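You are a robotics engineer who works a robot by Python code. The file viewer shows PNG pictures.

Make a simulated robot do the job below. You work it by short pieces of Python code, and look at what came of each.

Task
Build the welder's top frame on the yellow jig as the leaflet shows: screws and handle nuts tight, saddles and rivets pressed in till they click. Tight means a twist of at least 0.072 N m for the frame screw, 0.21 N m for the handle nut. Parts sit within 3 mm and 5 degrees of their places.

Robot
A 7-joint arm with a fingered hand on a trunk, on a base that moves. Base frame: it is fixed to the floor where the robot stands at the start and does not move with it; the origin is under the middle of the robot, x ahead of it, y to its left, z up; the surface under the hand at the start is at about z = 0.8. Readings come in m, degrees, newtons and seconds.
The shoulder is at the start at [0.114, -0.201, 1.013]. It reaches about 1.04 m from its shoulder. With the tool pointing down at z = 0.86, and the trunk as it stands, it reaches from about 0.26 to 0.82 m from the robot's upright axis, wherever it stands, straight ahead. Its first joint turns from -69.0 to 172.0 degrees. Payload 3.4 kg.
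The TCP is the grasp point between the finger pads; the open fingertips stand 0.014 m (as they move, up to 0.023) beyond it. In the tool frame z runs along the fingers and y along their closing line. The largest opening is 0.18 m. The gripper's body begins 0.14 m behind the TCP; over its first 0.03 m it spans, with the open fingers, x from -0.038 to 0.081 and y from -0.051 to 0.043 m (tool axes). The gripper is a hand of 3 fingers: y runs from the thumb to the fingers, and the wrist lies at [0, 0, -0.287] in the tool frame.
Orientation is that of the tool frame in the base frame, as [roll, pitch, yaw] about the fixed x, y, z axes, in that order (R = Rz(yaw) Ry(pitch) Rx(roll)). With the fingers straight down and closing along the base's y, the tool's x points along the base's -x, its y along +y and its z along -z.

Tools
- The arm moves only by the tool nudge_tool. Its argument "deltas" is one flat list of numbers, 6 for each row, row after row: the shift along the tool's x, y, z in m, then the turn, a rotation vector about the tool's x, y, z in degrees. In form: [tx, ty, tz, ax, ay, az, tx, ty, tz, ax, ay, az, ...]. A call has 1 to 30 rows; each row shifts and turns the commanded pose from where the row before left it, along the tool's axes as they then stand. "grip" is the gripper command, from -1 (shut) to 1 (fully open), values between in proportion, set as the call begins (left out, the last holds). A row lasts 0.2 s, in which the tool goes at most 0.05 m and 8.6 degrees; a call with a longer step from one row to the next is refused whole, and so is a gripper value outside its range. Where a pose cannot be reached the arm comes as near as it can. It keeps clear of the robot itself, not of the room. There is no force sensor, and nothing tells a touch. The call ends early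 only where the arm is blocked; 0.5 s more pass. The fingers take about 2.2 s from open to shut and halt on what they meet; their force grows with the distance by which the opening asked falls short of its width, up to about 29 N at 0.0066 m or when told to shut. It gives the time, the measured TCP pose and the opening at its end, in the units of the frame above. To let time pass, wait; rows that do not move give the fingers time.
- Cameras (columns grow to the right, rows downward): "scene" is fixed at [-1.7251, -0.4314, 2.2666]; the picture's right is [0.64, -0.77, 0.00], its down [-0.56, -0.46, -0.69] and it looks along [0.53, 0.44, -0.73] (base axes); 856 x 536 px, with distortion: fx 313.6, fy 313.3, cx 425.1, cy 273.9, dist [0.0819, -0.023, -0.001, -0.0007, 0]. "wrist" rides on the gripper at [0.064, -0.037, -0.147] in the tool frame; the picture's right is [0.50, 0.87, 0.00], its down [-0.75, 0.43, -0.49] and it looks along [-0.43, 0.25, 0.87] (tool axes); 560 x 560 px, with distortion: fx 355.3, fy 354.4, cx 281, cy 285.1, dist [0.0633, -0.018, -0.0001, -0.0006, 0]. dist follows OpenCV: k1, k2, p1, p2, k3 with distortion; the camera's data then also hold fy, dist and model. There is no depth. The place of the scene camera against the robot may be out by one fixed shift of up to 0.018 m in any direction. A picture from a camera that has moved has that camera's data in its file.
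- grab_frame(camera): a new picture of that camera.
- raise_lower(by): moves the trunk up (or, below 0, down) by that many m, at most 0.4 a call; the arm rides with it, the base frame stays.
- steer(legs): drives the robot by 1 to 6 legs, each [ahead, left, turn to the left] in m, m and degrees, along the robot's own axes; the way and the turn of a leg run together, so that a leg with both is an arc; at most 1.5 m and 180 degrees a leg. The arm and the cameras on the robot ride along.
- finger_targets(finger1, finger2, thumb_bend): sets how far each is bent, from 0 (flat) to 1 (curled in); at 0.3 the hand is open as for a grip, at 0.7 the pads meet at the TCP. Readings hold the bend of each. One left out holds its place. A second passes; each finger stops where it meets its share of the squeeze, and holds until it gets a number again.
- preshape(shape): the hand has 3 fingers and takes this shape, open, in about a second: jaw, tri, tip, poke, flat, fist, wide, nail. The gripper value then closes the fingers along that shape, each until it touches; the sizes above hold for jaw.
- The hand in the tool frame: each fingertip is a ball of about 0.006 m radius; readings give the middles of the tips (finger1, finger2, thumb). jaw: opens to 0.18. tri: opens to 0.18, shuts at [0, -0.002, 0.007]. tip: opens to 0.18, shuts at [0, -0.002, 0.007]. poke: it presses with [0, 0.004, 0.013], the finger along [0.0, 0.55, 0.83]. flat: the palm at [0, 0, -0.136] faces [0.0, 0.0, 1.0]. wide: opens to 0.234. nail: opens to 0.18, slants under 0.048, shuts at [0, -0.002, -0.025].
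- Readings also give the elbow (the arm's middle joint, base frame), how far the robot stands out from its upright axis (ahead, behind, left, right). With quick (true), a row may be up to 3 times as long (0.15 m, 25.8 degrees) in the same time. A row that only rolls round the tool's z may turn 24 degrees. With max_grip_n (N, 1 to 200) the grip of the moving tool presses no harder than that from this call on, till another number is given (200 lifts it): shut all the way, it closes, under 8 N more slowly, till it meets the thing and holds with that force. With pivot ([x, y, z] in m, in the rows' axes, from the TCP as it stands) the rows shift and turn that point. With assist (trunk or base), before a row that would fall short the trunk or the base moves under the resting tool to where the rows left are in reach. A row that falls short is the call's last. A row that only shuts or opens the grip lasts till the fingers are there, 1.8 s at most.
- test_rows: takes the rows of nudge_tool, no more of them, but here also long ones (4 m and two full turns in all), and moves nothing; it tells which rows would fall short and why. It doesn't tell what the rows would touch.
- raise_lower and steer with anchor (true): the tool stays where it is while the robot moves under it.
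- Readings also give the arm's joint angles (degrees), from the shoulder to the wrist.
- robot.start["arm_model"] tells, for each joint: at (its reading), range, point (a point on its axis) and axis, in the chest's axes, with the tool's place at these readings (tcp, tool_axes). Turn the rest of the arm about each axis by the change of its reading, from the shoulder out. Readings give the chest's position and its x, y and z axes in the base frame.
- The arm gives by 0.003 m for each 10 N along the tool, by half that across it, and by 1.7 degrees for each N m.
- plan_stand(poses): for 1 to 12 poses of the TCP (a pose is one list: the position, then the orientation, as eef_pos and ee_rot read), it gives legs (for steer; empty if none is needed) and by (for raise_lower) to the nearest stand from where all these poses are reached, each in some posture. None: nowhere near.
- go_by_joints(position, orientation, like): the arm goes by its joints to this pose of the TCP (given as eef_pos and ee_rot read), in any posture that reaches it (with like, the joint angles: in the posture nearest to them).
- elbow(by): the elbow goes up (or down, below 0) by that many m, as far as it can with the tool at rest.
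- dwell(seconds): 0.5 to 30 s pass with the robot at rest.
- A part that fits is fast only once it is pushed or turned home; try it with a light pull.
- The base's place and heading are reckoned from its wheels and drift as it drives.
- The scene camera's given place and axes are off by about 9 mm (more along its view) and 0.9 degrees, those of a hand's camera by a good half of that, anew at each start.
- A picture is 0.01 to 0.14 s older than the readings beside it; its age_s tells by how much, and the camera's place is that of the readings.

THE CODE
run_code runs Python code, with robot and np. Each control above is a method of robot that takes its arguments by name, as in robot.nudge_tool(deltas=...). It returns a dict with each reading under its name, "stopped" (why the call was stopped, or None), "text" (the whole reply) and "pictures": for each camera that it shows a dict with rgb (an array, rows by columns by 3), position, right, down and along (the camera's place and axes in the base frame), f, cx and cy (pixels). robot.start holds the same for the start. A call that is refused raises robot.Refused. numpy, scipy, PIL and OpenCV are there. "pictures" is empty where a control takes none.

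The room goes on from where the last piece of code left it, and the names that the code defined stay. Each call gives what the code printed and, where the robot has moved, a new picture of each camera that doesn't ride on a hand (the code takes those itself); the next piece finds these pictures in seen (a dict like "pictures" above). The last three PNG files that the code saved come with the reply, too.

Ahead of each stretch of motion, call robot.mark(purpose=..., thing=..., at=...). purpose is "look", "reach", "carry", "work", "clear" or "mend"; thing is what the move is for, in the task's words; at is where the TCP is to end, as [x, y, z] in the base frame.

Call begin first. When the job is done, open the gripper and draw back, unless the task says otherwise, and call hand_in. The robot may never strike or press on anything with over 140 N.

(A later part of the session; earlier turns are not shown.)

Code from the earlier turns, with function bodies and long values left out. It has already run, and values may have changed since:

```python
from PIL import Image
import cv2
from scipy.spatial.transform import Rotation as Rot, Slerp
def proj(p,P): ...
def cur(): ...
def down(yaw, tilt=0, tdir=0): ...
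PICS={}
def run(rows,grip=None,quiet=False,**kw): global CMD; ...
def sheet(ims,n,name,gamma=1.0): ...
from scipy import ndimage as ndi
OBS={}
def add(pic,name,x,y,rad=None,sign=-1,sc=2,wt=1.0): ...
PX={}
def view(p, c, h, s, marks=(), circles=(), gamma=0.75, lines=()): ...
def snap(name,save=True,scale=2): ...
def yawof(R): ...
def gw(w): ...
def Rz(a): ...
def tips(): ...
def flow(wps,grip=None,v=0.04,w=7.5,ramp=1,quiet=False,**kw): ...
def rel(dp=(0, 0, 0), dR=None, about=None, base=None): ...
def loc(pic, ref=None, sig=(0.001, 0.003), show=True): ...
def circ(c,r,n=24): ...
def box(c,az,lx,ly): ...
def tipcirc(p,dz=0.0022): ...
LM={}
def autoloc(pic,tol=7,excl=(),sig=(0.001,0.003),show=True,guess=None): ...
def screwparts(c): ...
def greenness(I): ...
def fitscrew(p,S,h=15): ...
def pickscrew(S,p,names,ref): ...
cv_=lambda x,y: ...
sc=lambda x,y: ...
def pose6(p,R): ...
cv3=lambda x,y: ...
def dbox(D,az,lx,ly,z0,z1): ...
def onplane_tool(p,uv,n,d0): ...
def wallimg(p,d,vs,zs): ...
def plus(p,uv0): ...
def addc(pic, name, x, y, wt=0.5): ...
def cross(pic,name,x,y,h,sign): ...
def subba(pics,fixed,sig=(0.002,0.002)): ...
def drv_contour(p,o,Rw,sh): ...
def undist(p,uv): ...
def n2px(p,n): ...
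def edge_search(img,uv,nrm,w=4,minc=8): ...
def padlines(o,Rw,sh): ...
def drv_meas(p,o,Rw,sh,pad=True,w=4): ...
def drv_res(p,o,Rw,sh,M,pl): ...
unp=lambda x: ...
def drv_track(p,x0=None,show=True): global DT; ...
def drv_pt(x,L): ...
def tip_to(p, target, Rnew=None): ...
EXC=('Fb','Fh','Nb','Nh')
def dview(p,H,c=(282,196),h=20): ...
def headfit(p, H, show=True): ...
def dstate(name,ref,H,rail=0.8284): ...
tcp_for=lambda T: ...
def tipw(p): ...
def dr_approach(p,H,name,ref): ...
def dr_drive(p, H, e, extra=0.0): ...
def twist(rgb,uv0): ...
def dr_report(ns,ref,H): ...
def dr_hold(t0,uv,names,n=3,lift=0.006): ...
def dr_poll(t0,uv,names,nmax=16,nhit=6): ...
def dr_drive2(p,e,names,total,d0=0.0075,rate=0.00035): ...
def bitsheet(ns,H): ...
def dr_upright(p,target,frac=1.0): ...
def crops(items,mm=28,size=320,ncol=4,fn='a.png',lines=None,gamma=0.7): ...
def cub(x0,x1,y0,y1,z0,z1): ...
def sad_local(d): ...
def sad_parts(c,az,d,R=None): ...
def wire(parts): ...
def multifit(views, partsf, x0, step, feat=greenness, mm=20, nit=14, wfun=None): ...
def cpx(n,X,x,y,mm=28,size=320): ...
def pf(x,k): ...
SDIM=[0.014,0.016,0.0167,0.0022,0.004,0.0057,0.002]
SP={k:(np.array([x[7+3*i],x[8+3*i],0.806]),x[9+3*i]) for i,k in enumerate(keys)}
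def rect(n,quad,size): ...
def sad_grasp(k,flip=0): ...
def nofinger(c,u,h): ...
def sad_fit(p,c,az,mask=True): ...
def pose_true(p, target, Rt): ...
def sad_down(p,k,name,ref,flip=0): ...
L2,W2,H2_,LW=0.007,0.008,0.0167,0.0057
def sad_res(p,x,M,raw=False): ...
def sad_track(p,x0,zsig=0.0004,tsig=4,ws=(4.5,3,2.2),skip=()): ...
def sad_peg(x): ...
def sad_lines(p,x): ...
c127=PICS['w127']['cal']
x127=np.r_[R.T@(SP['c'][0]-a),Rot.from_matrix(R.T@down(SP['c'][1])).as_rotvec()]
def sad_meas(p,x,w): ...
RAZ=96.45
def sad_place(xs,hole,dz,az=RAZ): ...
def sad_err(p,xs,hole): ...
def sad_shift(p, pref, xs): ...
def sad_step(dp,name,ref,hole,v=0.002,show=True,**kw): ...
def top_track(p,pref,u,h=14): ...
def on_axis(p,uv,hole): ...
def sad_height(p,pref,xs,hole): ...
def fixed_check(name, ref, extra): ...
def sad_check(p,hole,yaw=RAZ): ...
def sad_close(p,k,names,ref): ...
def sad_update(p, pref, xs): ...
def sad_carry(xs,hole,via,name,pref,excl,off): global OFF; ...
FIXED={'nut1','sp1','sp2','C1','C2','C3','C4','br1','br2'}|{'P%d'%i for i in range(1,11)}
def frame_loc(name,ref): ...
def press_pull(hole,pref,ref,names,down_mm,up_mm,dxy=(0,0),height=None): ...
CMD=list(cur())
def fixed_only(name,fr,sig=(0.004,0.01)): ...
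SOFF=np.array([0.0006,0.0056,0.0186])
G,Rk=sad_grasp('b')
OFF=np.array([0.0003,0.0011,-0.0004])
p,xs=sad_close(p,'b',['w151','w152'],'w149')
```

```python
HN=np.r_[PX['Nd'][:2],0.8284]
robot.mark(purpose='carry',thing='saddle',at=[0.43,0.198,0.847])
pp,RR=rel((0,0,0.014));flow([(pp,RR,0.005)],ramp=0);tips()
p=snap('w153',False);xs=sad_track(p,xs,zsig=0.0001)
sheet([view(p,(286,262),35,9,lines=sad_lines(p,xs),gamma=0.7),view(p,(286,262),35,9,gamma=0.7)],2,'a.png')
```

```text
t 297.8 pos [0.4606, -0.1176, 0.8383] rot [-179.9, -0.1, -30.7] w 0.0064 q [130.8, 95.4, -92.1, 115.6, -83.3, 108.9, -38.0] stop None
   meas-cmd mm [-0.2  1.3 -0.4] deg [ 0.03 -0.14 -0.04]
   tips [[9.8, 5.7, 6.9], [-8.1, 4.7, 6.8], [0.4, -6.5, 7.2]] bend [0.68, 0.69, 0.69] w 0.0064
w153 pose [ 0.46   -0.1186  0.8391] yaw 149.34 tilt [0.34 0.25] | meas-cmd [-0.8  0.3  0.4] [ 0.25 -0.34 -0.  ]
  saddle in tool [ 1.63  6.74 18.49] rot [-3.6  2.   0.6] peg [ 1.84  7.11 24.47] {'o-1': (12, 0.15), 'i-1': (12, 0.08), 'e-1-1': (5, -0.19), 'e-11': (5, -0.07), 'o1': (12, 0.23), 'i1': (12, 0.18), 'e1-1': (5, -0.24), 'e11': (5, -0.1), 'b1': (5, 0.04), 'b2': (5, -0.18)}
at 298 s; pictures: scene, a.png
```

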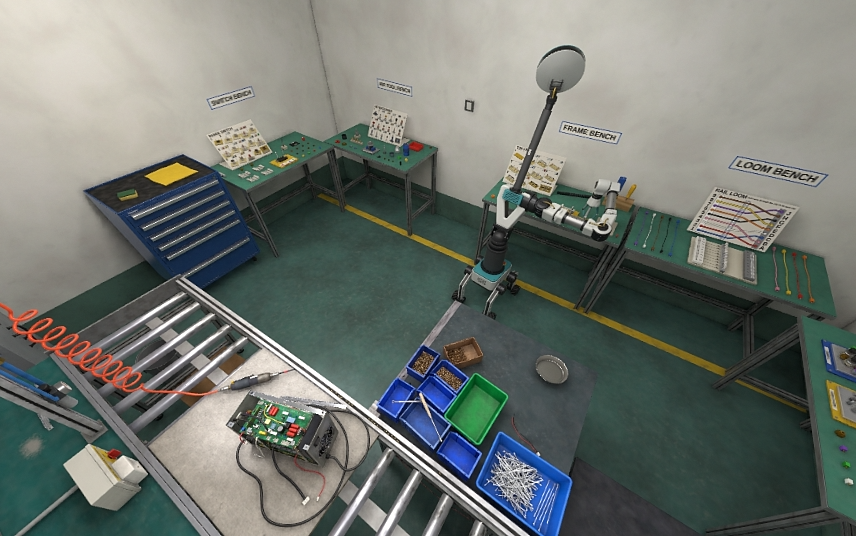

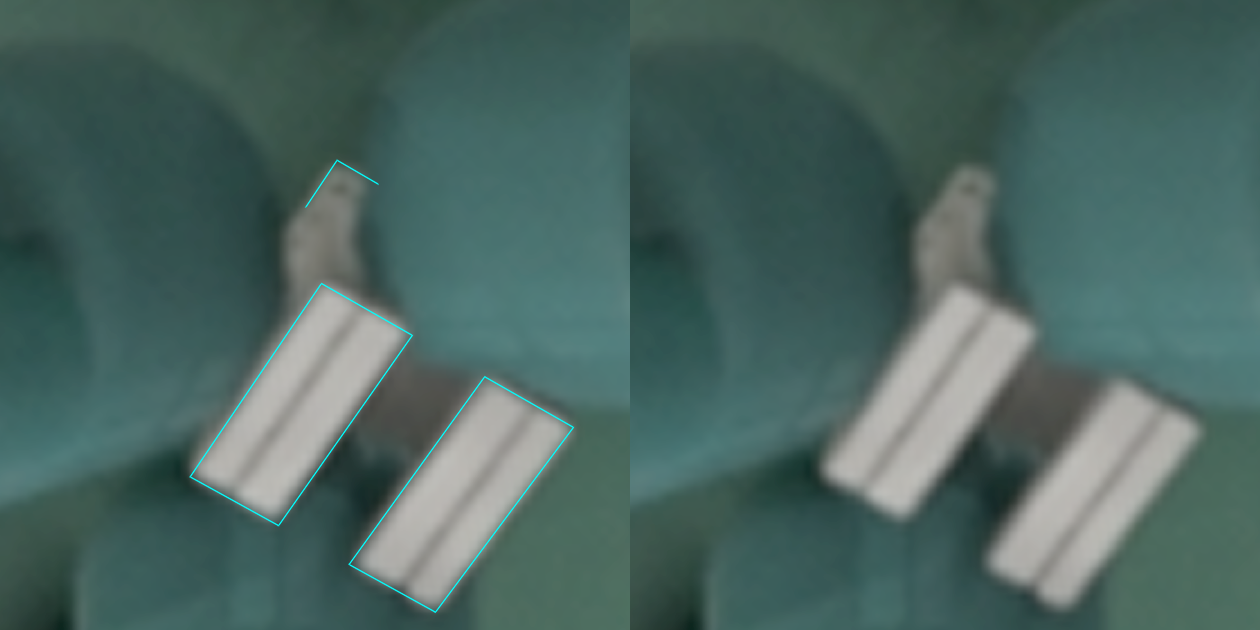

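```python
def sad_carry(xs,hole,via,name,pref,excl,off):
    global OFF
    T,Rh=sad_place(xs,hole,0.004);OFF=np.array(off)
    flow(via+[(T+[0.0,0.0,0.03],Rh,0.04),(T+[0,0,0.012],Rh,0.02),(T,Rh,0.007)],v=0.048,w=8,ramp=1);tips()
    p=snap(name,False);p=autoloc(name,tol=8,excl=EXC+tuple(excl),sig=(0.003,0.006));x=sad_update(p,pref,xs);e=sad_err(p,x,hole)
    sheet([view(p,(286,262),35,9,lines=sad_lines(p,x)+[circ(hole,0.003)],gamma=0.7),view(p,(286,262),35,9,gamma=0.7)],2,'a.png');view(p,(280,280),280,2).save('b.png');return p,x,e
a0=CMD[0]
p,xs,e=sad_carry(xs,HN,[(a0+[-0.008,0.03,0.05],down(142),0.035),(np.array([0.435,0.03,0.895]),down(118))],'w154','w153',('Nd',),(0.0,0.002,-0.001))
```

```text
t 301.0 pos [0.4326, 0.1987, 0.8574] rot [-176.6, 1.9, -83.1] w 0.0066 q [136.7, 52.5, -95.7, 134.0, -68.9, 87.7, 73.8] stop None
   meas-cmd mm [ 2.4  1.5 -0.9] deg [-0.1   0.16 -0.17]
   tips [[9.8, 5.7, 6.9], [-8.1, 4.7, 6.8], [-0.2, -5.4, 6.8]] bend [0.68, 0.68, 0.71] w 0.0066
w154 pose [0.4318 0.199  0.858 ] yaw 96.83 tilt [3.29 2.38] | meas-cmd [ 1.6  1.8 -0.4] [-0.02  0.01 -0.12]
  loc w154 7 feat, med 0.67 corr [-0.86  2.56 -0.65 -0.09  0.01 -0.14] true-cmd [ 0.8  4.4 -1. ] [('sLN', 1.0)]
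    ['Ne', 'Nf', 'LHN', 'C1', 'sp2', 'sLN', 'sLF']
  top moved in hand [-0.2   0.86  0.  ] px [1.28 1.08]
  peg-hole [-0.13  2.47  3.94] yaw 96.2 lean [-0.  -0.1]
at 301 s; pictures: scene, a.png, b.png
```

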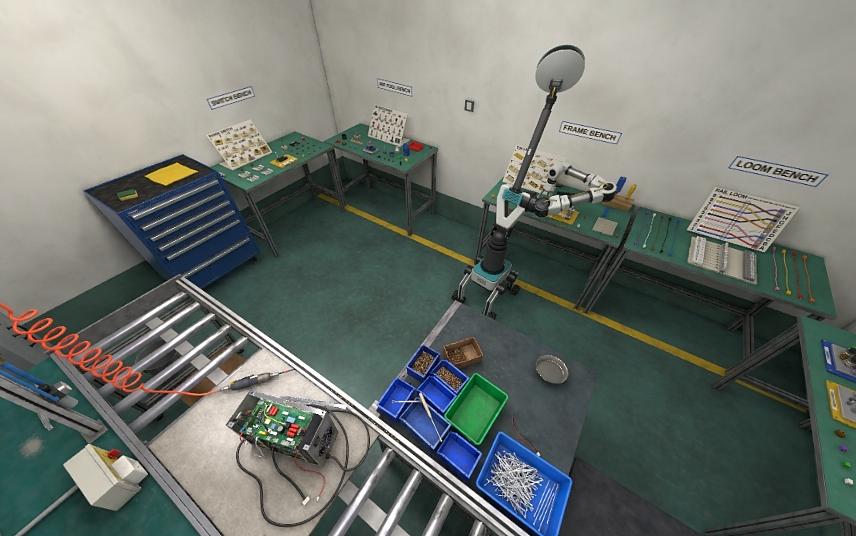

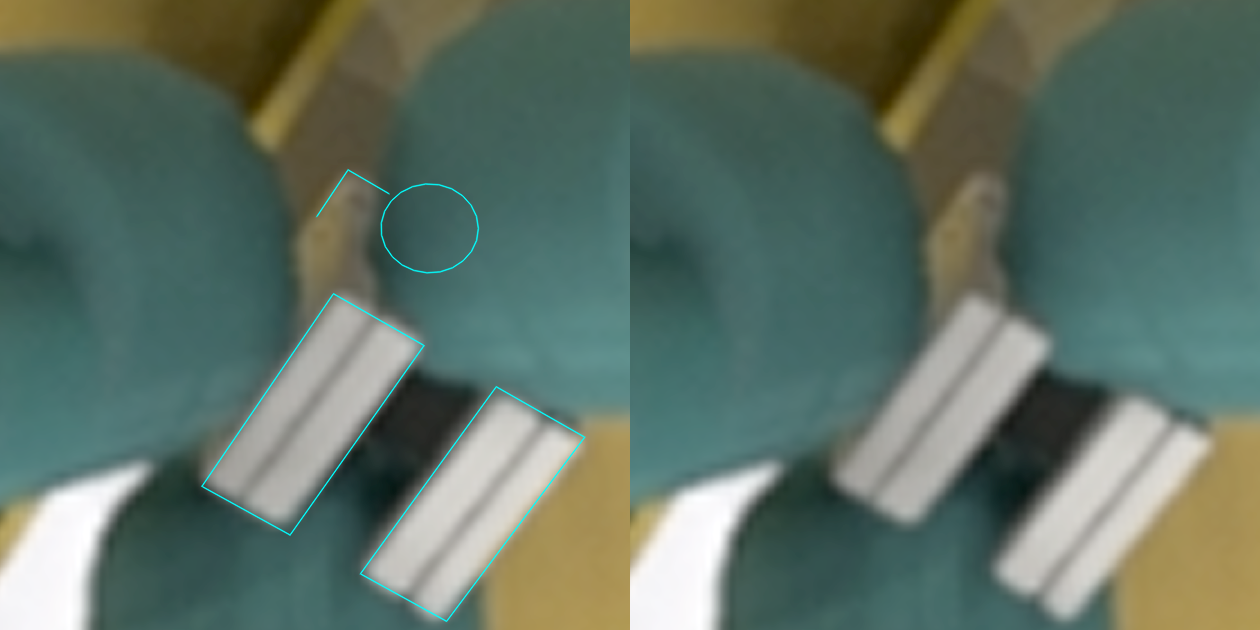

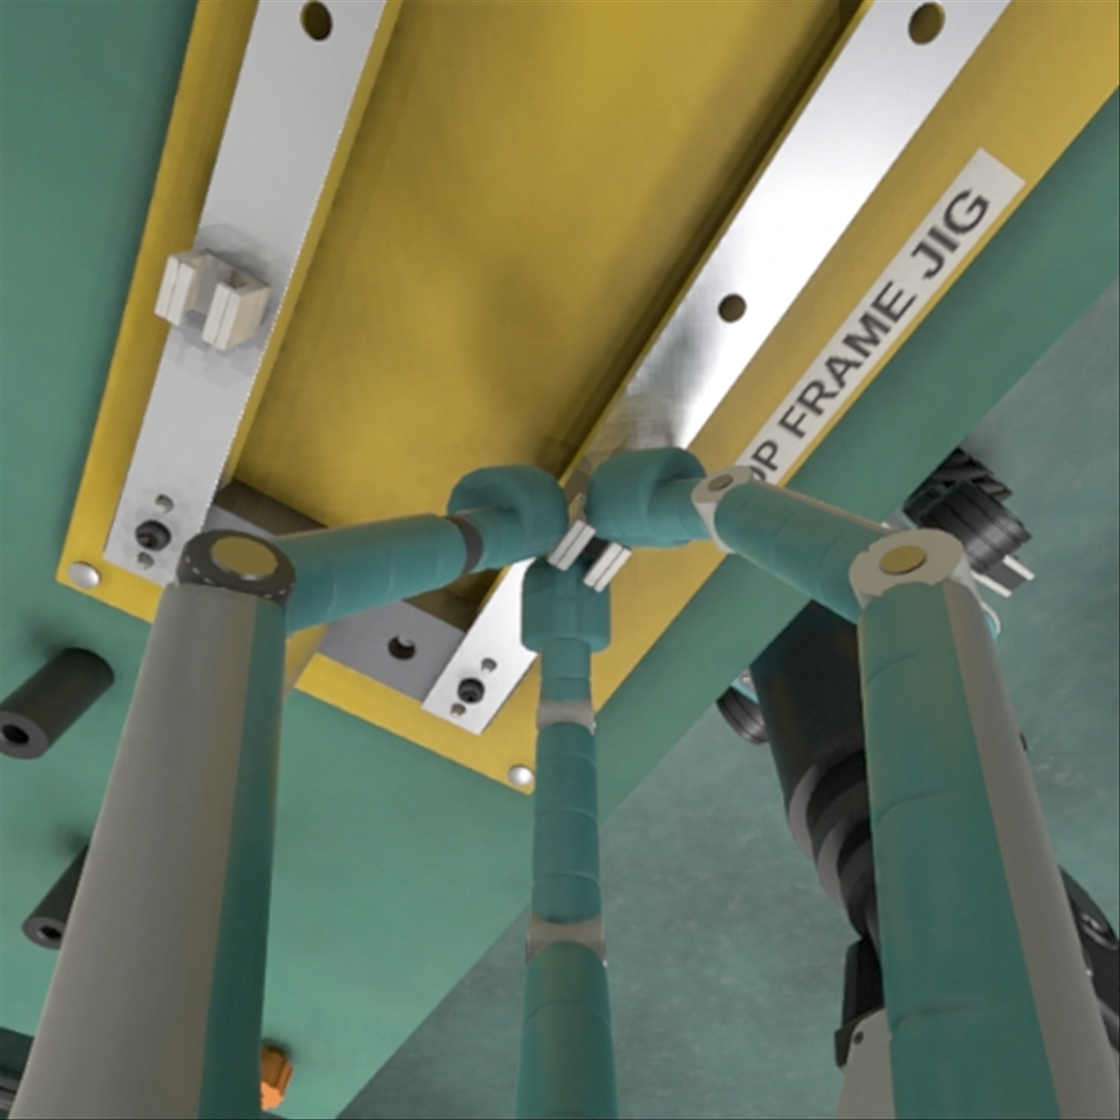

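```python
xs=sad_track(p,xs,zsig=0.0001)
add('w154','Fe',316,20,8.5)
fr_pics=['w116','w130','w141','w154']
c=autoloc('w116',tol=5,excl=EXC+tuple(FIXED),sig=(0.003,0.006))
for n in fr_pics:
    for k in FIXED: OBS.pop((n,k),None)
subba(fr_pics,{'Fe','Ff','Fd','Ne','Nf','Nd'},sig=(0.002,0.003))
p=PICS['w154']['cal'];e=sad_err(p,xs,HN)
print({k[1]:np.round(v[0]-proj(p,PX[k[1]])[0],2).tolist() for k,v in OBS.items() if k[0]=='w154'})
sheet([view(p,(286,262),35,9,lines=sad_lines(p,xs)+[circ(HN,0.003)],gamma=0.7),view(p,(310,200),70,4.5,gamma=0.7,lines=[box(np.r_[PX['Ne'][:2],0.8284],RAZ,0.15,0.01)[i:i+2][0]+np.linspace(0,1,30)[:,None]*(box(np.r_[PX['Ne'][:2],0.8284],RAZ,0.15,0.01)[i+1]-box(np.r_[PX['Ne'][:2],0.8284],RAZ,0.15,0.01)[i]) for i in (0,2)])],2,'a.png')
```

```text
saddle in tool [ 1.42  7.38 18.51] rot [-2.7  2.4  2.3] peg [ 1.67  7.67 24.5 ] {'o-1': (12, -0.0), 'i-1': (12, 0.06), 'e-1-1': (5, -0.12), 'e-11': (5, -0.03), 'o1': (12, 0.11), 'i1': (12, 0.19), 'e1-1': (5, -0.2), 'e11': (5, -0.14), 'b1': (5, 0.04), 'b2': (5, -0.11)}
  loc w116 5 feat, med 0.21 corr [ 0.    1.2  -0.37 -0.11  0.06  0.23] true-cmd [ 0.2  3.4 -2.8] []
    ['Fd', 'Nd', 'Ne', 'sLN', 'sLF']
w116 5 [-0.29  0.89  0.24  0.03  0.01  0.29] med 0.24 []
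w130 6 [-0.3   0.18  0.53 -0.06 -0.21  0.12] med 0.22 []
w141 5 [-0.39  1.54 -0.84 -0.12 -0.02  0.14] med 0.15 []
w154 6 [-1.24  2.59 -0.7  -0.09  0.09  0.08] med 0.38 []
   LHN [0.441  0.2786 0.8249]
   sLF [0.5193 0.2861 0.8294]
   sLN [0.4158 0.2747 0.8293]
  peg-hole [-0.24  2.49  3.89] yaw 94.6 lean [ 0.7 -0.4]
{'Ne': [0.28, 0.14], 'Nf': [-0.29, 0.12], 'LHN': [-0.29, 0.33], 'sLN': [0.27, 0.12], 'sLF': [0.58, 0.12], 'Fe': [-0.08, -0.61]}
at 301 s; pictures: a.png
```

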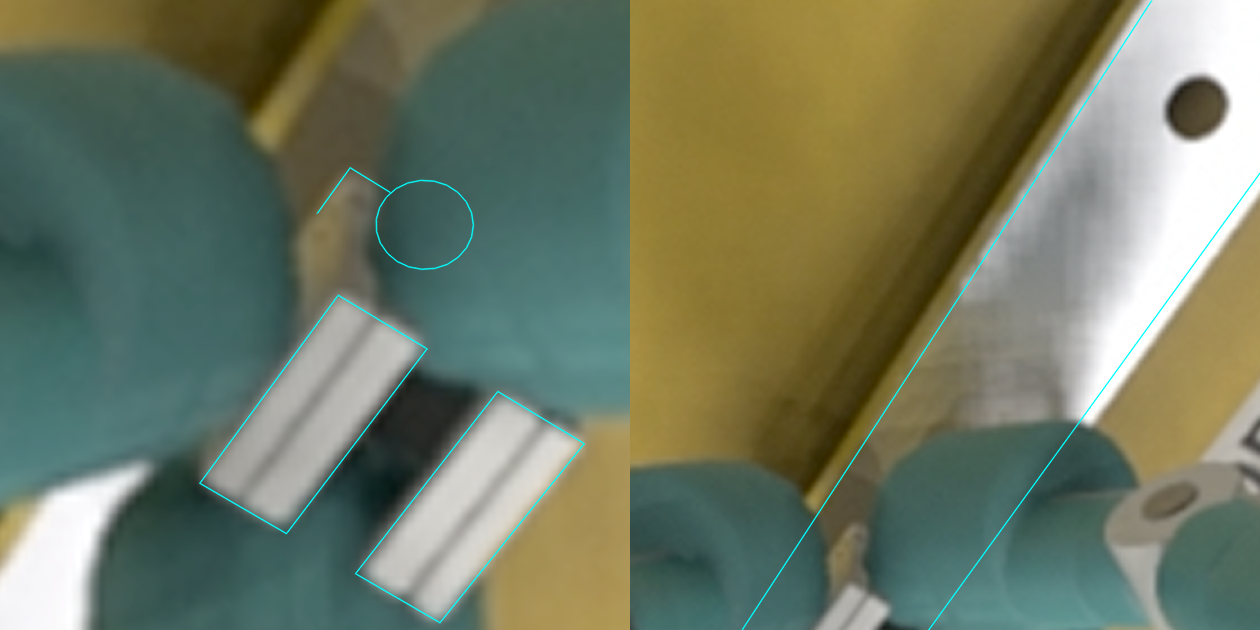

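```python
def sad_align(p,xs,hole,dz,name,ref,az=RAZ):
    a,R=p['pose'];peg=a+R@sad_peg(xs);Rw=R@Rot.from_rotvec(xs[3:]).as_matrix();dR=down(az)@Rw.T
    if np.degrees(Rot.from_matrix(dR).magnitude())<1.0: dR=np.eye(3)
    a2=hole+[0,0,dz]+dR@(a-peg);flow([(CMD[0]+OFF+(a2-a),dR@CMD[1],0.002)],ramp=0,quiet=True)
    q=snap(name,False);q=loc(name,ref);x=sad_update(q,ref,xs);e=sad_err(q,x,hole)
    sheet([view(q,(286,262),35,9,lines=sad_lines(q,x)+[circ(hole,0.003)],gamma=0.7),view(q,(286,262),35,9,gamma=0.7)],2,'a.png');return q,x,e
p,xs,e=sad_align(p,xs,HN,0.001,'w155','w154')
```

```text
w155 pose [0.4316 0.1977 0.855 ] yaw 98.42 tilt [2.77 2.93] | meas-cmd [ 0.9  3.  -0.4] [ 0.06 -0.25 -0.34]
  loc w155 6 feat, med 0.13 corr [-0.85  1.74 -0.88 -0.05  0.04  0.12] true-cmd [ 0.1  4.7 -1.3] []
  top moved in hand [0.19 0.01 0.  ] px [ 0.22 -0.29]
  peg-hole [-0.16  0.18  0.76] yaw 96.3 lean [0.3 0.1]
at 302 s; pictures: scene, a.png
```

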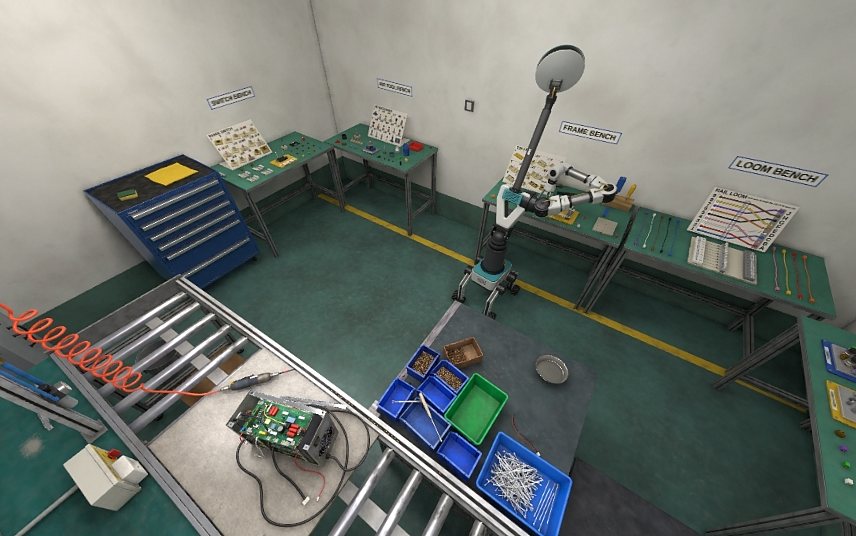

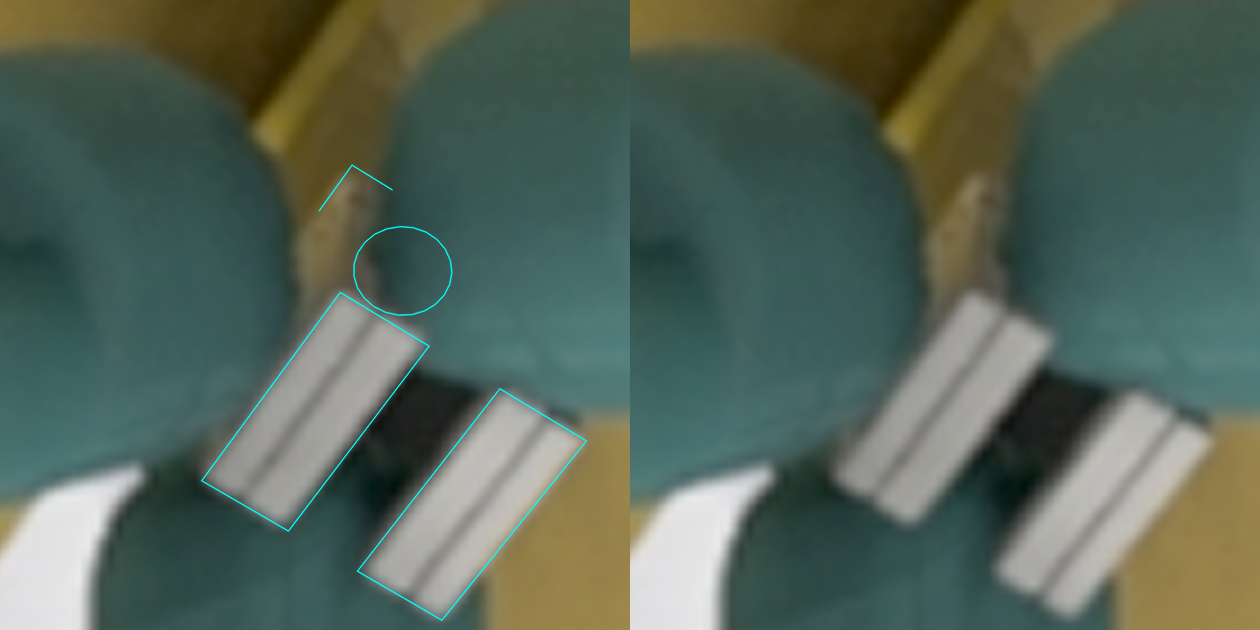

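```python
def sad_enter(e,hole,name,pref,ref,dz=0.0038):
    p1,RR=rel((-e[0]*0.8,-e[1]*0.8,-0.0003));p2,_=rel((-e[0]*0.8,-e[1]*0.8,-dz))
    flow([(p1,RR,0.002),(p2,RR,0.002)],ramp=0,quiet=True)
    p=snap(name,False);p=loc(name,ref);e=sad_err(p,xs,hole);sad_height(p,PICS[pref]['cal'],xs,hole)
    sheet([view(p,(286,262),35,9,lines=sad_lines(p,xs)+[circ(hole,0.003)],gamma=0.7),view(p,(286,262),35,9,gamma=0.7)],2,'a.png');return p,e
p,e=sad_enter(e,HN,'w156','w155','w154')
```

```text
w156 pose [0.4303 0.1972 0.8506] yaw 98.43 tilt [2.81 2.86] | meas-cmd [-0.6  2.6 -1. ] [-0.01 -0.3  -0.34]
  loc w156 6 feat, med 0.19 corr [ 0.27  2.29 -0.65  0.   -0.06  0.08] true-cmd [-0.3  4.9 -1.6] []
  peg-hole [-0.36  0.23 -3.44] yaw 96.2 lean [0.5 0.1]
  top shift [-0.1  -0.04] gap under base 3.38 lateral [-0.23 -0.17]
at 303 s; pictures: scene, a.png
```

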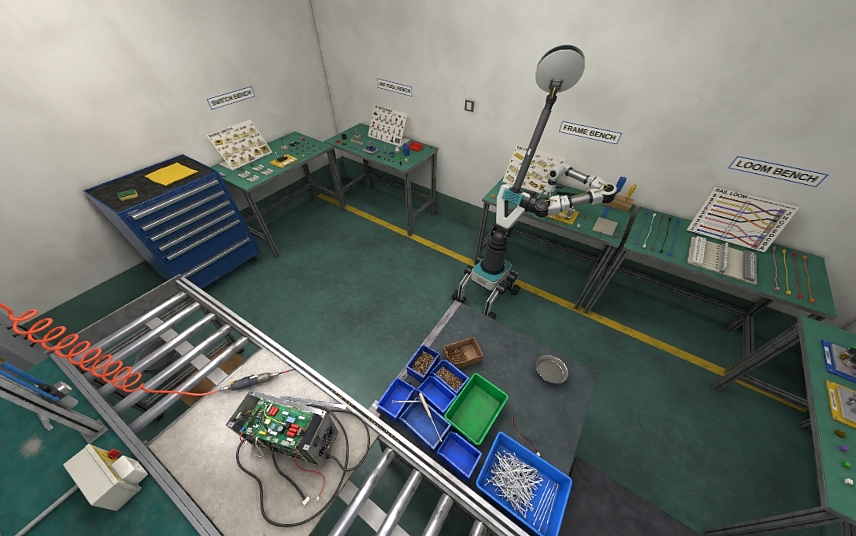

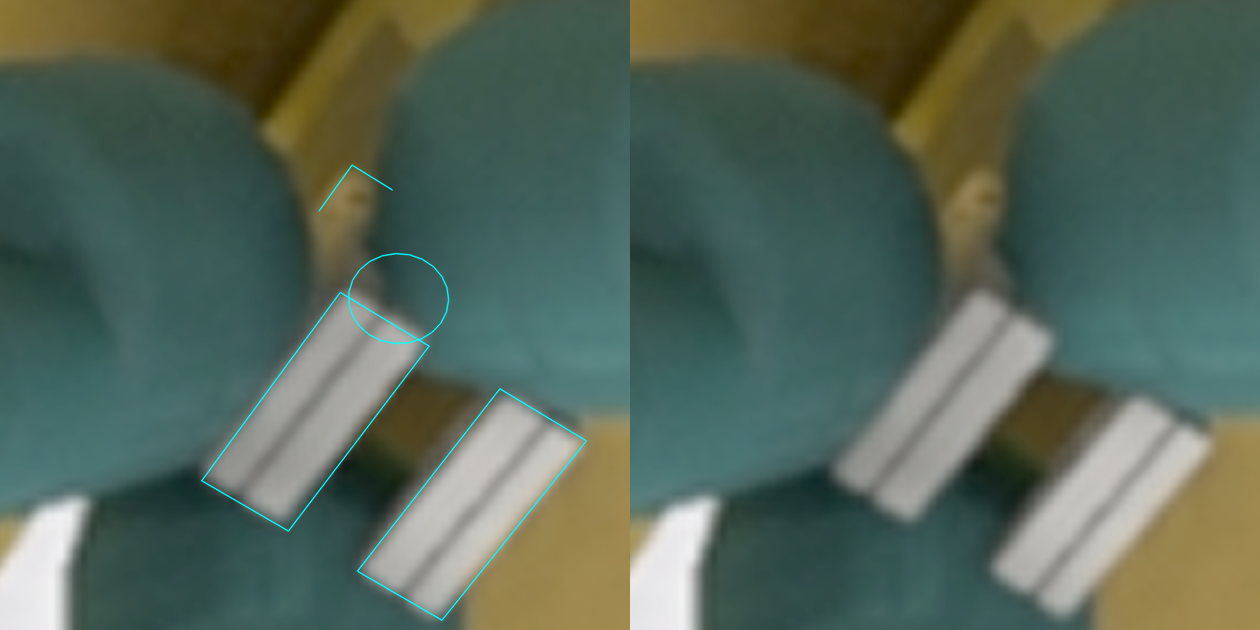

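```python
x2=sad_track(p,xs,zsig=0.0001,tsig=1.5,skip=('b1','b2'));sad_err(p,x2,HN)
def groove_yaw(p,x):
    # yaw from the two dark grooves on the top, in the world
    a,R=p['pose'];o=a+R@x[:3];Rw=R@Rot.from_rotvec(x[3:]).as_matrix();g=p['rgb'].astype(float).mean(2);out=[]
    for s in (-1,1):
        xs_=np.linspace(-0.0052,0.0052,14);ys=[]
        for xx in xs_:
            yy=s*0.0052+np.linspace(-0.0016,0.0016,33);P=o+np.c_[np.full(33,xx),yy,np.full(33,-H2_)]@Rw.T;v=ndi.gaussian_filter1d(ndi.map_coordinates(g,proj(p,P).T[::-1],order=3),2)
            k=v[5:-5].argmin()+5;ys.append(yy[k]+0.0001*0.5*(v[k-1]-v[k+1])/(v[k-1]-2*v[k]+v[k+1]+1e-9))
        out.append(np.degrees(np.polyfit(xs_,ys,1)[0]))
    y=yawof(Rw)-np.mean(out);print('  groove yaw %.1f'%y,np.round(out,1));return y
groove_yaw(p,x2);groove_yaw(c127,x127);print(SP['c'])
```

```text
saddle in tool [ 1.85  7.32 18.52] rot [-2.6  3.3  3.8] peg [ 2.19  7.61 24.5 ] {'o-1': (12, -0.03), 'i-1': (12, -0.03), 'e-1-1': (5, 0.04), 'e-11': (5, 0.06), 'o1': (12, 0.03), 'i1': (12, 0.07), 'e1-1': (5, -0.08), 'e11': (5, -0.08)}
  peg-hole [-0.24 -0.08 -3.46] yaw 94.7 lean [ 0.7 -0.7]
  groove yaw 94.9 [-0.2 -0.2]
  groove yaw 30.2 [0.4 0.6]
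(array([ 0.7291, -0.2721,  0.806 ]), np.float64(30.74374427634249))
at 303 s; pictures: none, as the robot has not moved
```

```python
import inspect
print(cur(), CMD, OFF)
```

```text
(array([0.4326, 0.1961, 0.8504]), array([[ 0.1494, -0.9877,  0.0452],
       [-0.9878, -0.1471,  0.0509],
       [-0.0436, -0.0523, -0.9977]])) [array([0.4308, 0.1946, 0.8516]), array([[ 0.1544, -0.987 ,  0.0436],
       [-0.9871, -0.1522,  0.0503],
       [-0.043 , -0.0508, -0.9978]])] [ 0.     0.002 -0.001]
at 303 s; pictures: none, as the robot has not moved
```

```python
robot.mark(purpose='work',thing='saddle',at=[0.4326,0.1961,0.8455])
p,q=press_pull(HN,'w155','w154',['w157','w158'],8.2,9.6)
sheet([view(p,(286,262),45,7,gamma=0.7),view(q,(286,262),45,7,gamma=0.7)],2,'a.png')
```

```text
t 303.8 pos [0.4314, 0.196, 0.8462] rot [-177.1, 2.5, -81.3] w 0.0068 q [134.7, 53.7, -96.0, 134.5, -70.3, 86.9, 71.5] stop None
   meas-cmd mm [0.6 1.4 2.8] deg [ 0.03  0.02 -0.19]
w157 pose [0.4316 0.1966 0.8468] yaw 98.33 tilt [2.71 2.99] | meas-cmd [0.7 2.  3.4] [ 0.13 -0.19 -0.43]
t 304.8 pos [0.4323, 0.1948, 0.8498] rot [-176.9, 2.6, -81.3] w 0.0066 q [135.1, 53.6, -95.5, 134.3, -69.8, 87.4, 71.5] stop None
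   meas-cmd mm [ 1.5  0.2 -3.2] deg [ 0.16 -0.16 -0.2 ]
w158 pose [0.431  0.1955 0.8492] yaw 98.34 tilt [2.86 3.03] | meas-cmd [ 0.1  0.9 -3.7] [ 0.17 -0.34 -0.42]
  loc w157 4 feat, med 0.04 corr [-1.47  2.44 -0.99 -0.13  0.    0.16] true-cmd [-0.7  4.4  2.5] []
  top shift [-0.93  1.49] gap under base 0.55 lateral [-0.45 -0.33]
  loc w158 3 feat, med 0.06 corr [-0.7   3.53 -1.85 -0.32 -1.32  0.24] true-cmd [-0.6  4.5 -5.6] []
  top shift [-0.38  0.42] gap under base 0.73 lateral [-0.51 -0.35]
  hand rose against the frame by 1.57, commanded 9.6
at 305 s; pictures: scene, a.png
```

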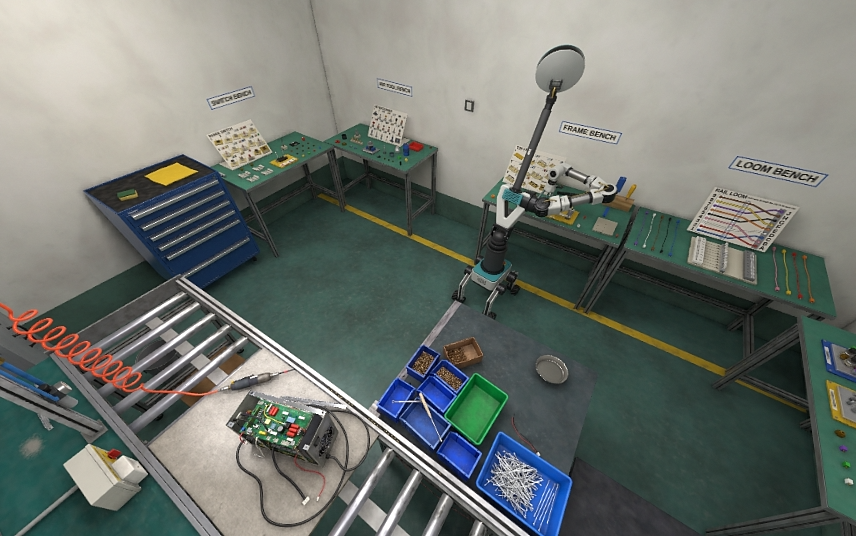

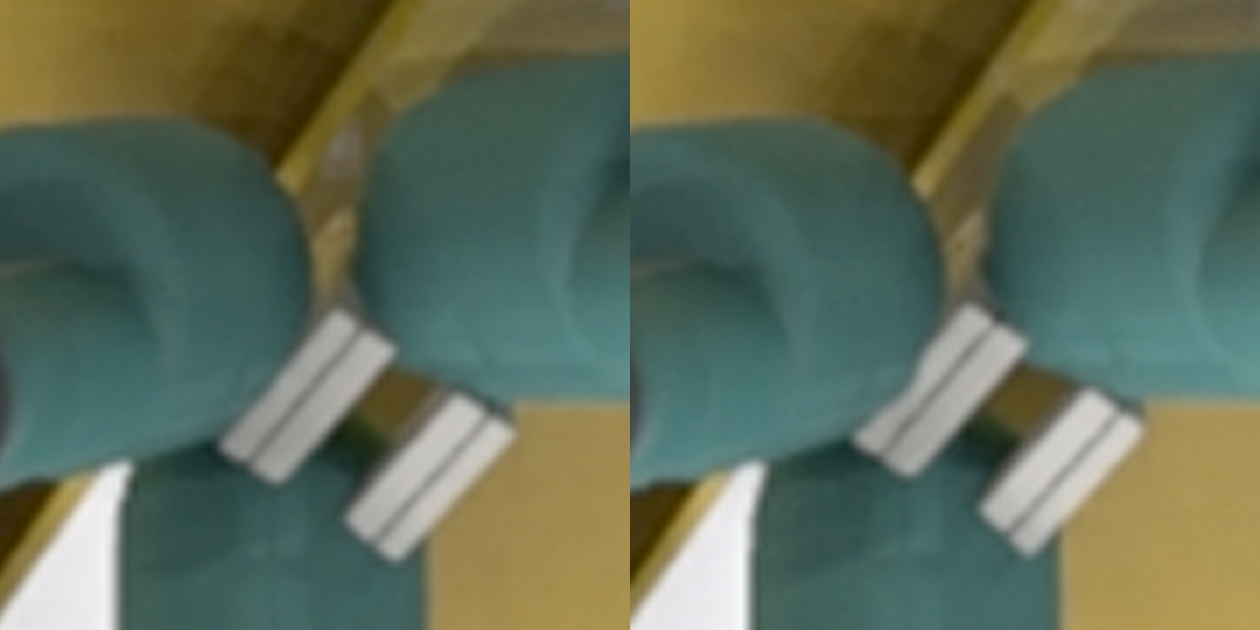

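```python
robot.mark(purpose='clear',thing='saddle',at=[0.432,0.195,0.848])
pp,RR=rel((0,0,-0.004));flow([(pp,RR,0.004)],ramp=0,quiet=True)
run(np.zeros((1,6)),grip=gw(0.028));tips()
p=snap('w159',False);p=loc('w159','w154');sad_check(p,HN)
LM.pop('Nd',None)
view(p,(280,280),280,2).save('b.png')
```

```text
t 306.7 pos [0.4336, 0.1948, 0.8492] rot [-177.0, 2.6, -81.5] w 0.0286 q [134.9, 53.7, -95.6, 134.4, -70.0, 87.3, 71.5] stop None
   meas-cmd mm [2.8 0.2 0.2] deg [ 0.15 -0.06 -0.4 ]
   tips [[18.1, 11.3, 7.7], [-17.4, 10.3, 6.7], [-0.3, -20.0, 6.5]] bend [0.64, 0.64, 0.63] w 0.0286
w159 pose [0.4319 0.1963 0.8488] yaw 98.41 tilt [2.82 2.91] | meas-cmd [ 1.   1.7 -0.1] [ 0.04 -0.3  -0.36]
  loc w159 3 feat, med 0.06 corr [-0.71  2.59 -0.21  0.01  0.    0.08] true-cmd [ 0.3  4.3 -0.3] []
  saddle in tool [ 0.89  8.32 20.28] rot [-2.9  3.3  6. ] peg [ 1.21  8.63 26.27] {'o-1': (12, -0.2), 'i-1': (12, -0.05), 'e-1-1': (5, -0.17), 'e-11': (5, -0.3), 'o1': (12, -0.01), 'i1': (12, 0.07), 'e1-1': (5, -0.11), 'e11': (5, 0.07)}
  placed: gap 0.97 lateral [-0.31 -0.23] yaw 92.5
at 307 s; pictures: scene, a.png, b.png
```

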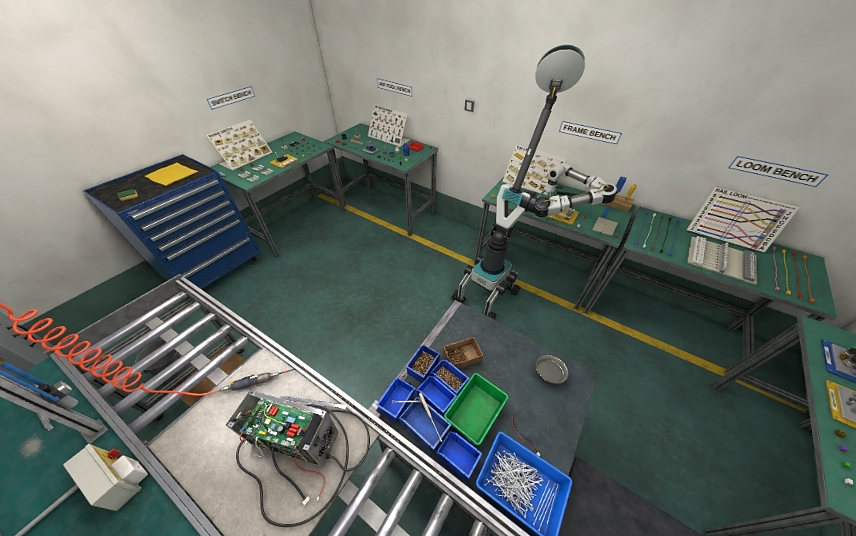

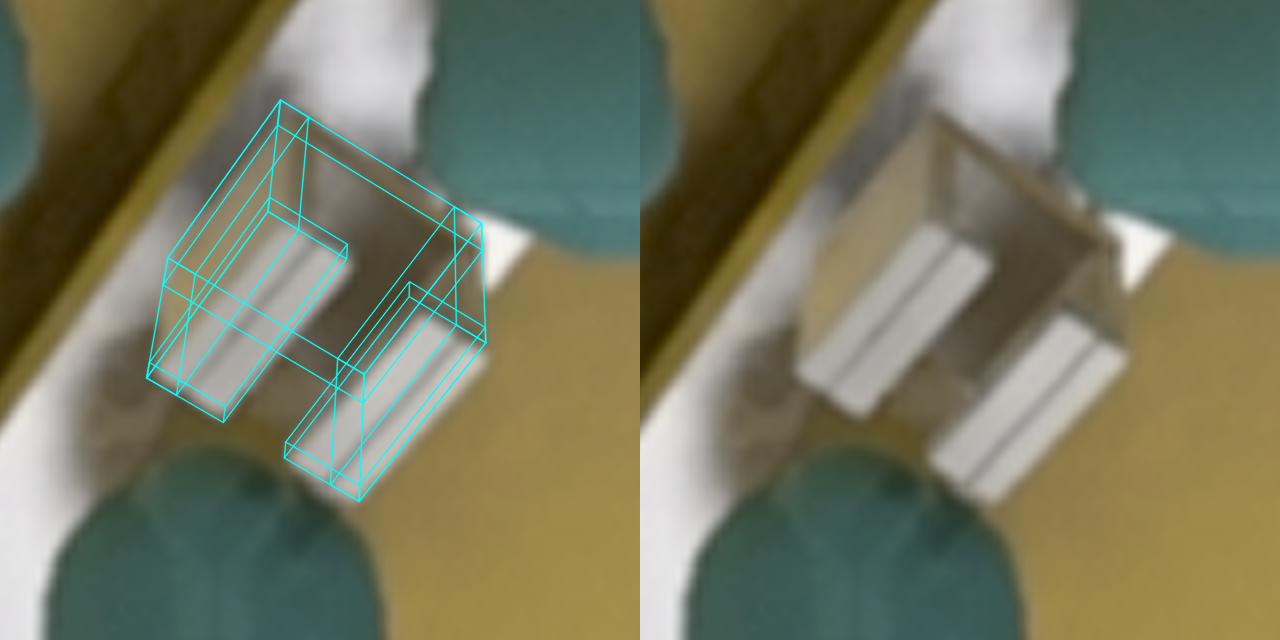

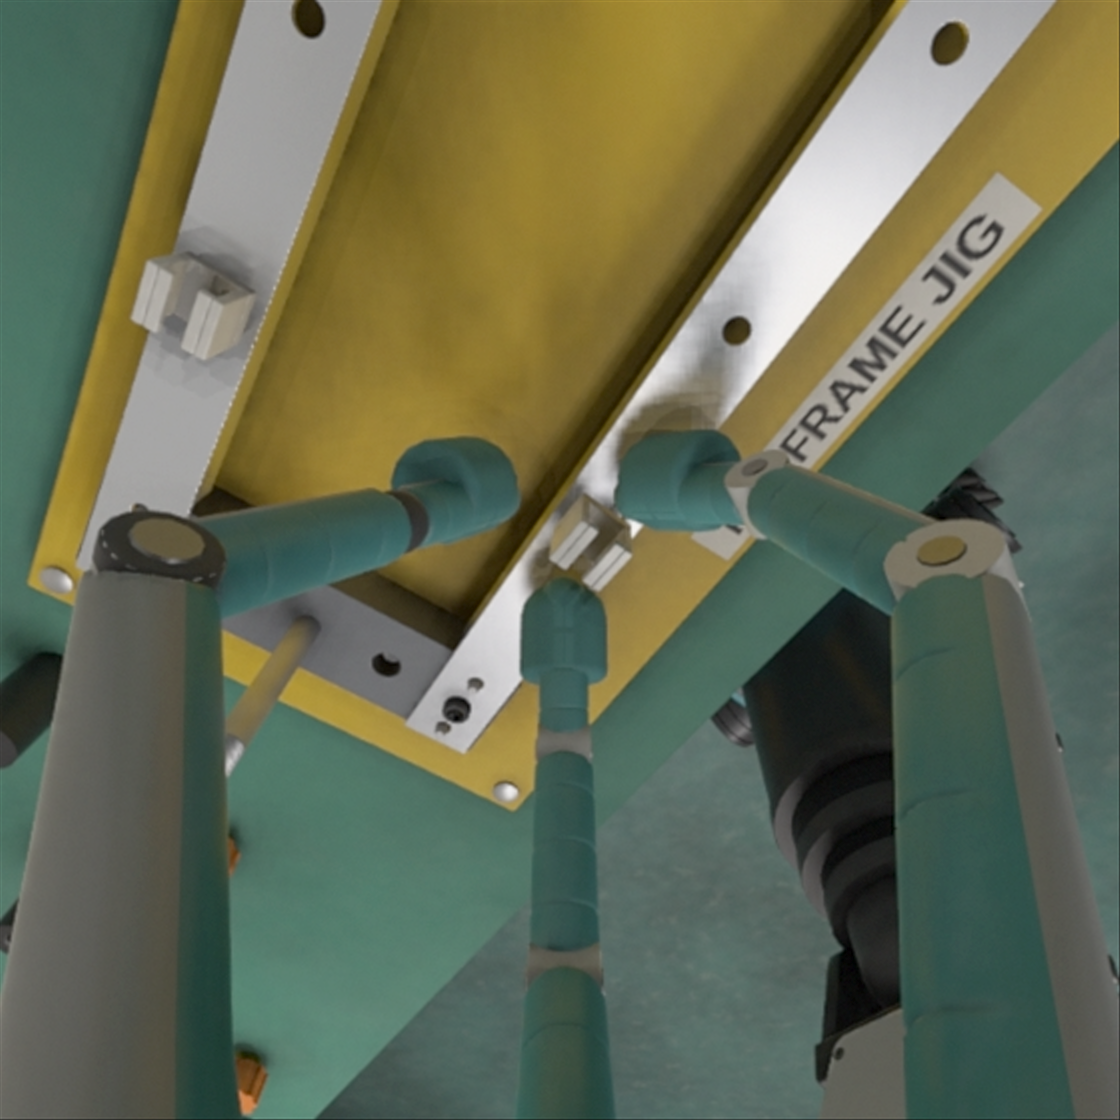

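```python
def ortho(p,c,z,h=0.016,n=480,az=RAZ,gamma=0.8):
    t=np.linspace(-h,h,n);U,V=np.meshgrid(t,-t);P=np.c_[U.ravel(),V.ravel(),0*U.ravel()]@Rz(az-90).T+[c[0],c[1],z];u=proj(p,P).reshape(n,n,2).astype(np.float32)
    im=cv2.remap(p['rgb'],u[...,0],u[...,1],cv2.INTER_CUBIC);return np.ascontiguousarray(((im/255.)**gamma*255).astype(np.uint8))
def sadyaw(p,hole):
    a,R=p['pose'];x=np.r_[R.T@(hole-a),Rot.from_matrix(R.T@down(RAZ)).as_rotvec()];x=sad_track(p,x,zsig=0.0002,tsig=0.3,skip=('b1','b2'));return groove_yaw(p,x)
p=PICS['w159']['cal'];sadyaw(p,HN);HFd=np.array([0.5287,0.2093,0.8284]);sadyaw(p,HFd)
ims=[]
for h_ in (HN,HFd):
    im=ortho(p,h_,0.8451)
    for k in (-5.2,5.2): cv2.line(im,(int(240+k*15),0),(int(240+k*15),479),(255,0,0),1)
    ims.append(Image.fromarray(im))
    im=ortho(p,h_,0.8284,h=0.06)
    for k in (-11,11): cv2.line(im,(int(240+k*4),0),(int(240+k*4),479),(255,0,0),1)
    ims.append(Image.fromarray(im))
sheet(ims,2,'a.png')
```

```text
saddle in tool [ 0.89  8.32 20.28] rot [-2.9  3.3  6. ] peg [ 1.21  8.63 26.27] {'o-1': (12, -0.2), 'i-1': (12, -0.05), 'e-1-1': (5, -0.17), 'e-11': (5, -0.3), 'o1': (12, -0.01), 'i1': (12, 0.07), 'e1-1': (5, -0.11), 'e11': (5, 0.07)}
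  groove yaw 92.8 [-0.6 -0. ]
  saddle in tool [  5.13 -96.62  25.59] rot [-2.7  3.2  1.4] peg [  5.46 -96.33  31.57] {'o-1': (12, 0.02), 'i-1': (12, -0.23), 'e-1-1': (5, -0.15), 'e-11': (5, -0.28), 'o1': (12, -0.02), 'i1': (12, -0.24), 'e1-1': (5, -0.18), 'e11': (5, -0.07)}
  groove yaw 96.7 [0.8 0.2]
at 307 s; pictures: a.png
```

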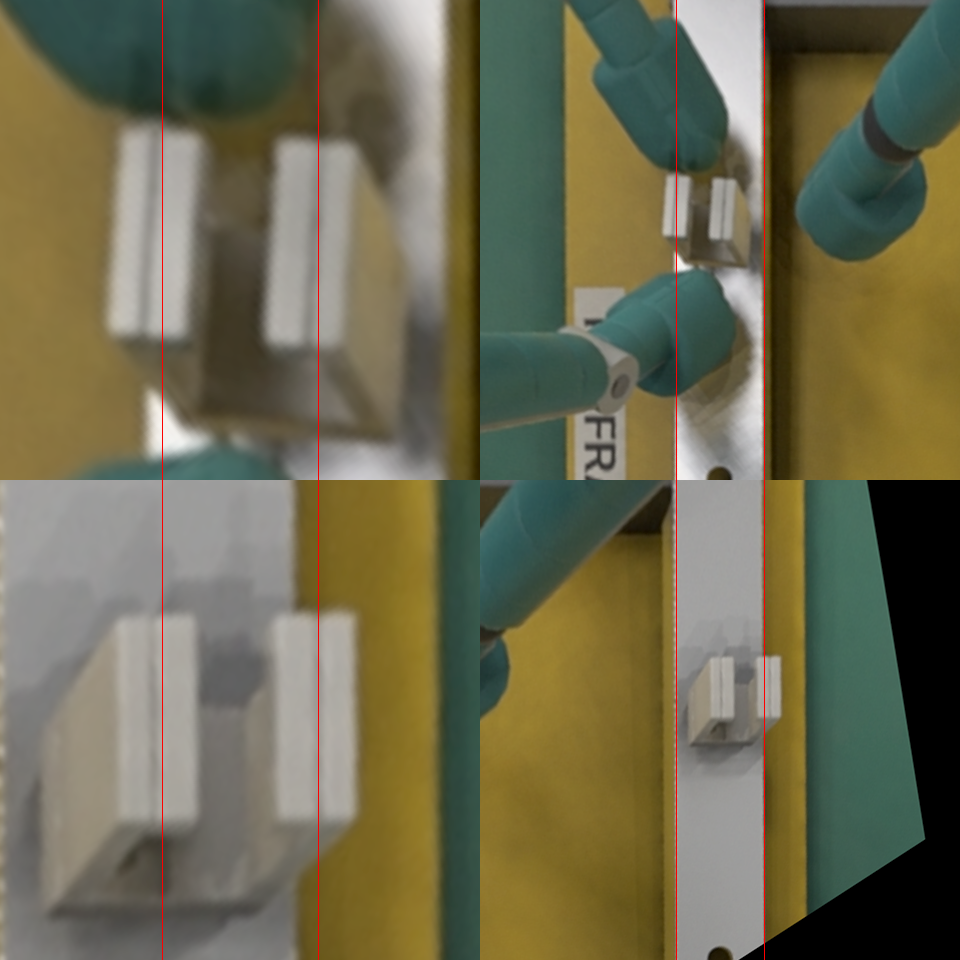

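```python
G,Rk=sad_grasp('a');print(G,yawof(Rk),SOFF)
robot.mark(purpose='reach',thing='saddle',at=[float(x) for x in G])
p0,R0=rel((0,0,0.026));OFF=np.array([0,0.002,-0.001])
mid=np.array([0.42,0.08,0.885])
wps=[(p0,R0,0.018),(mid,down(112),0.048),(G+[0.0,0.04,0.055],down(135),0.048),(G+[0,0,0.024],Rk,0.025)]
flow(wps,v=0.048,w=8,ramp=1)
p=snap('w160',False);p=autoloc('w160',tol=10,excl=EXC,sig=(0.004,0.008));SP['a']=sad_fit(p,*SP['a'])
sheet([view(p,tuple(proj(p,SP['a'][0])[0]),45,7,lines=wire(sad_parts(*SP['a'],SDIM)),gamma=0.7,circles=tipcirc(p))],1,'a.png');view(p,(280,280),280,2).save('b.png')
```

```text
[ 0.419  -0.095   0.8246] 139.25457509774515 [0.0006 0.0056 0.0186]
t 309.2 pos [0.4203, -0.0968, 0.8484] rot [-179.9, 0.2, -41.0] w 0.0292 q [129.9, 98.7, -86.9, 122.6, -79.4, 111.8, -23.3] stop None
   meas-cmd mm [ 1.3  0.2 -1.2] deg [ 0.21  0.09 -0.25]
w160 pose [ 0.4187 -0.097   0.8491] yaw 139.03 tilt [0.19 0.31] | meas-cmd [-0.3 -0.  -0.5] [ 0.31 -0.19 -0.22]
  loc w160 2 feat, med 0.02 corr [-0.22  2.42  0.93  0.09 -0.02  0.24] true-cmd [-0.5  2.4  0.5] []
    ['P1', 'sRN']
  saddle [ 0.4148 -0.099   0.806 ] az 139.4 in tool [ 0.23  6.11 44.02] rel yaw 0.1
at 309 s; pictures: scene, a.png, b.png
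```

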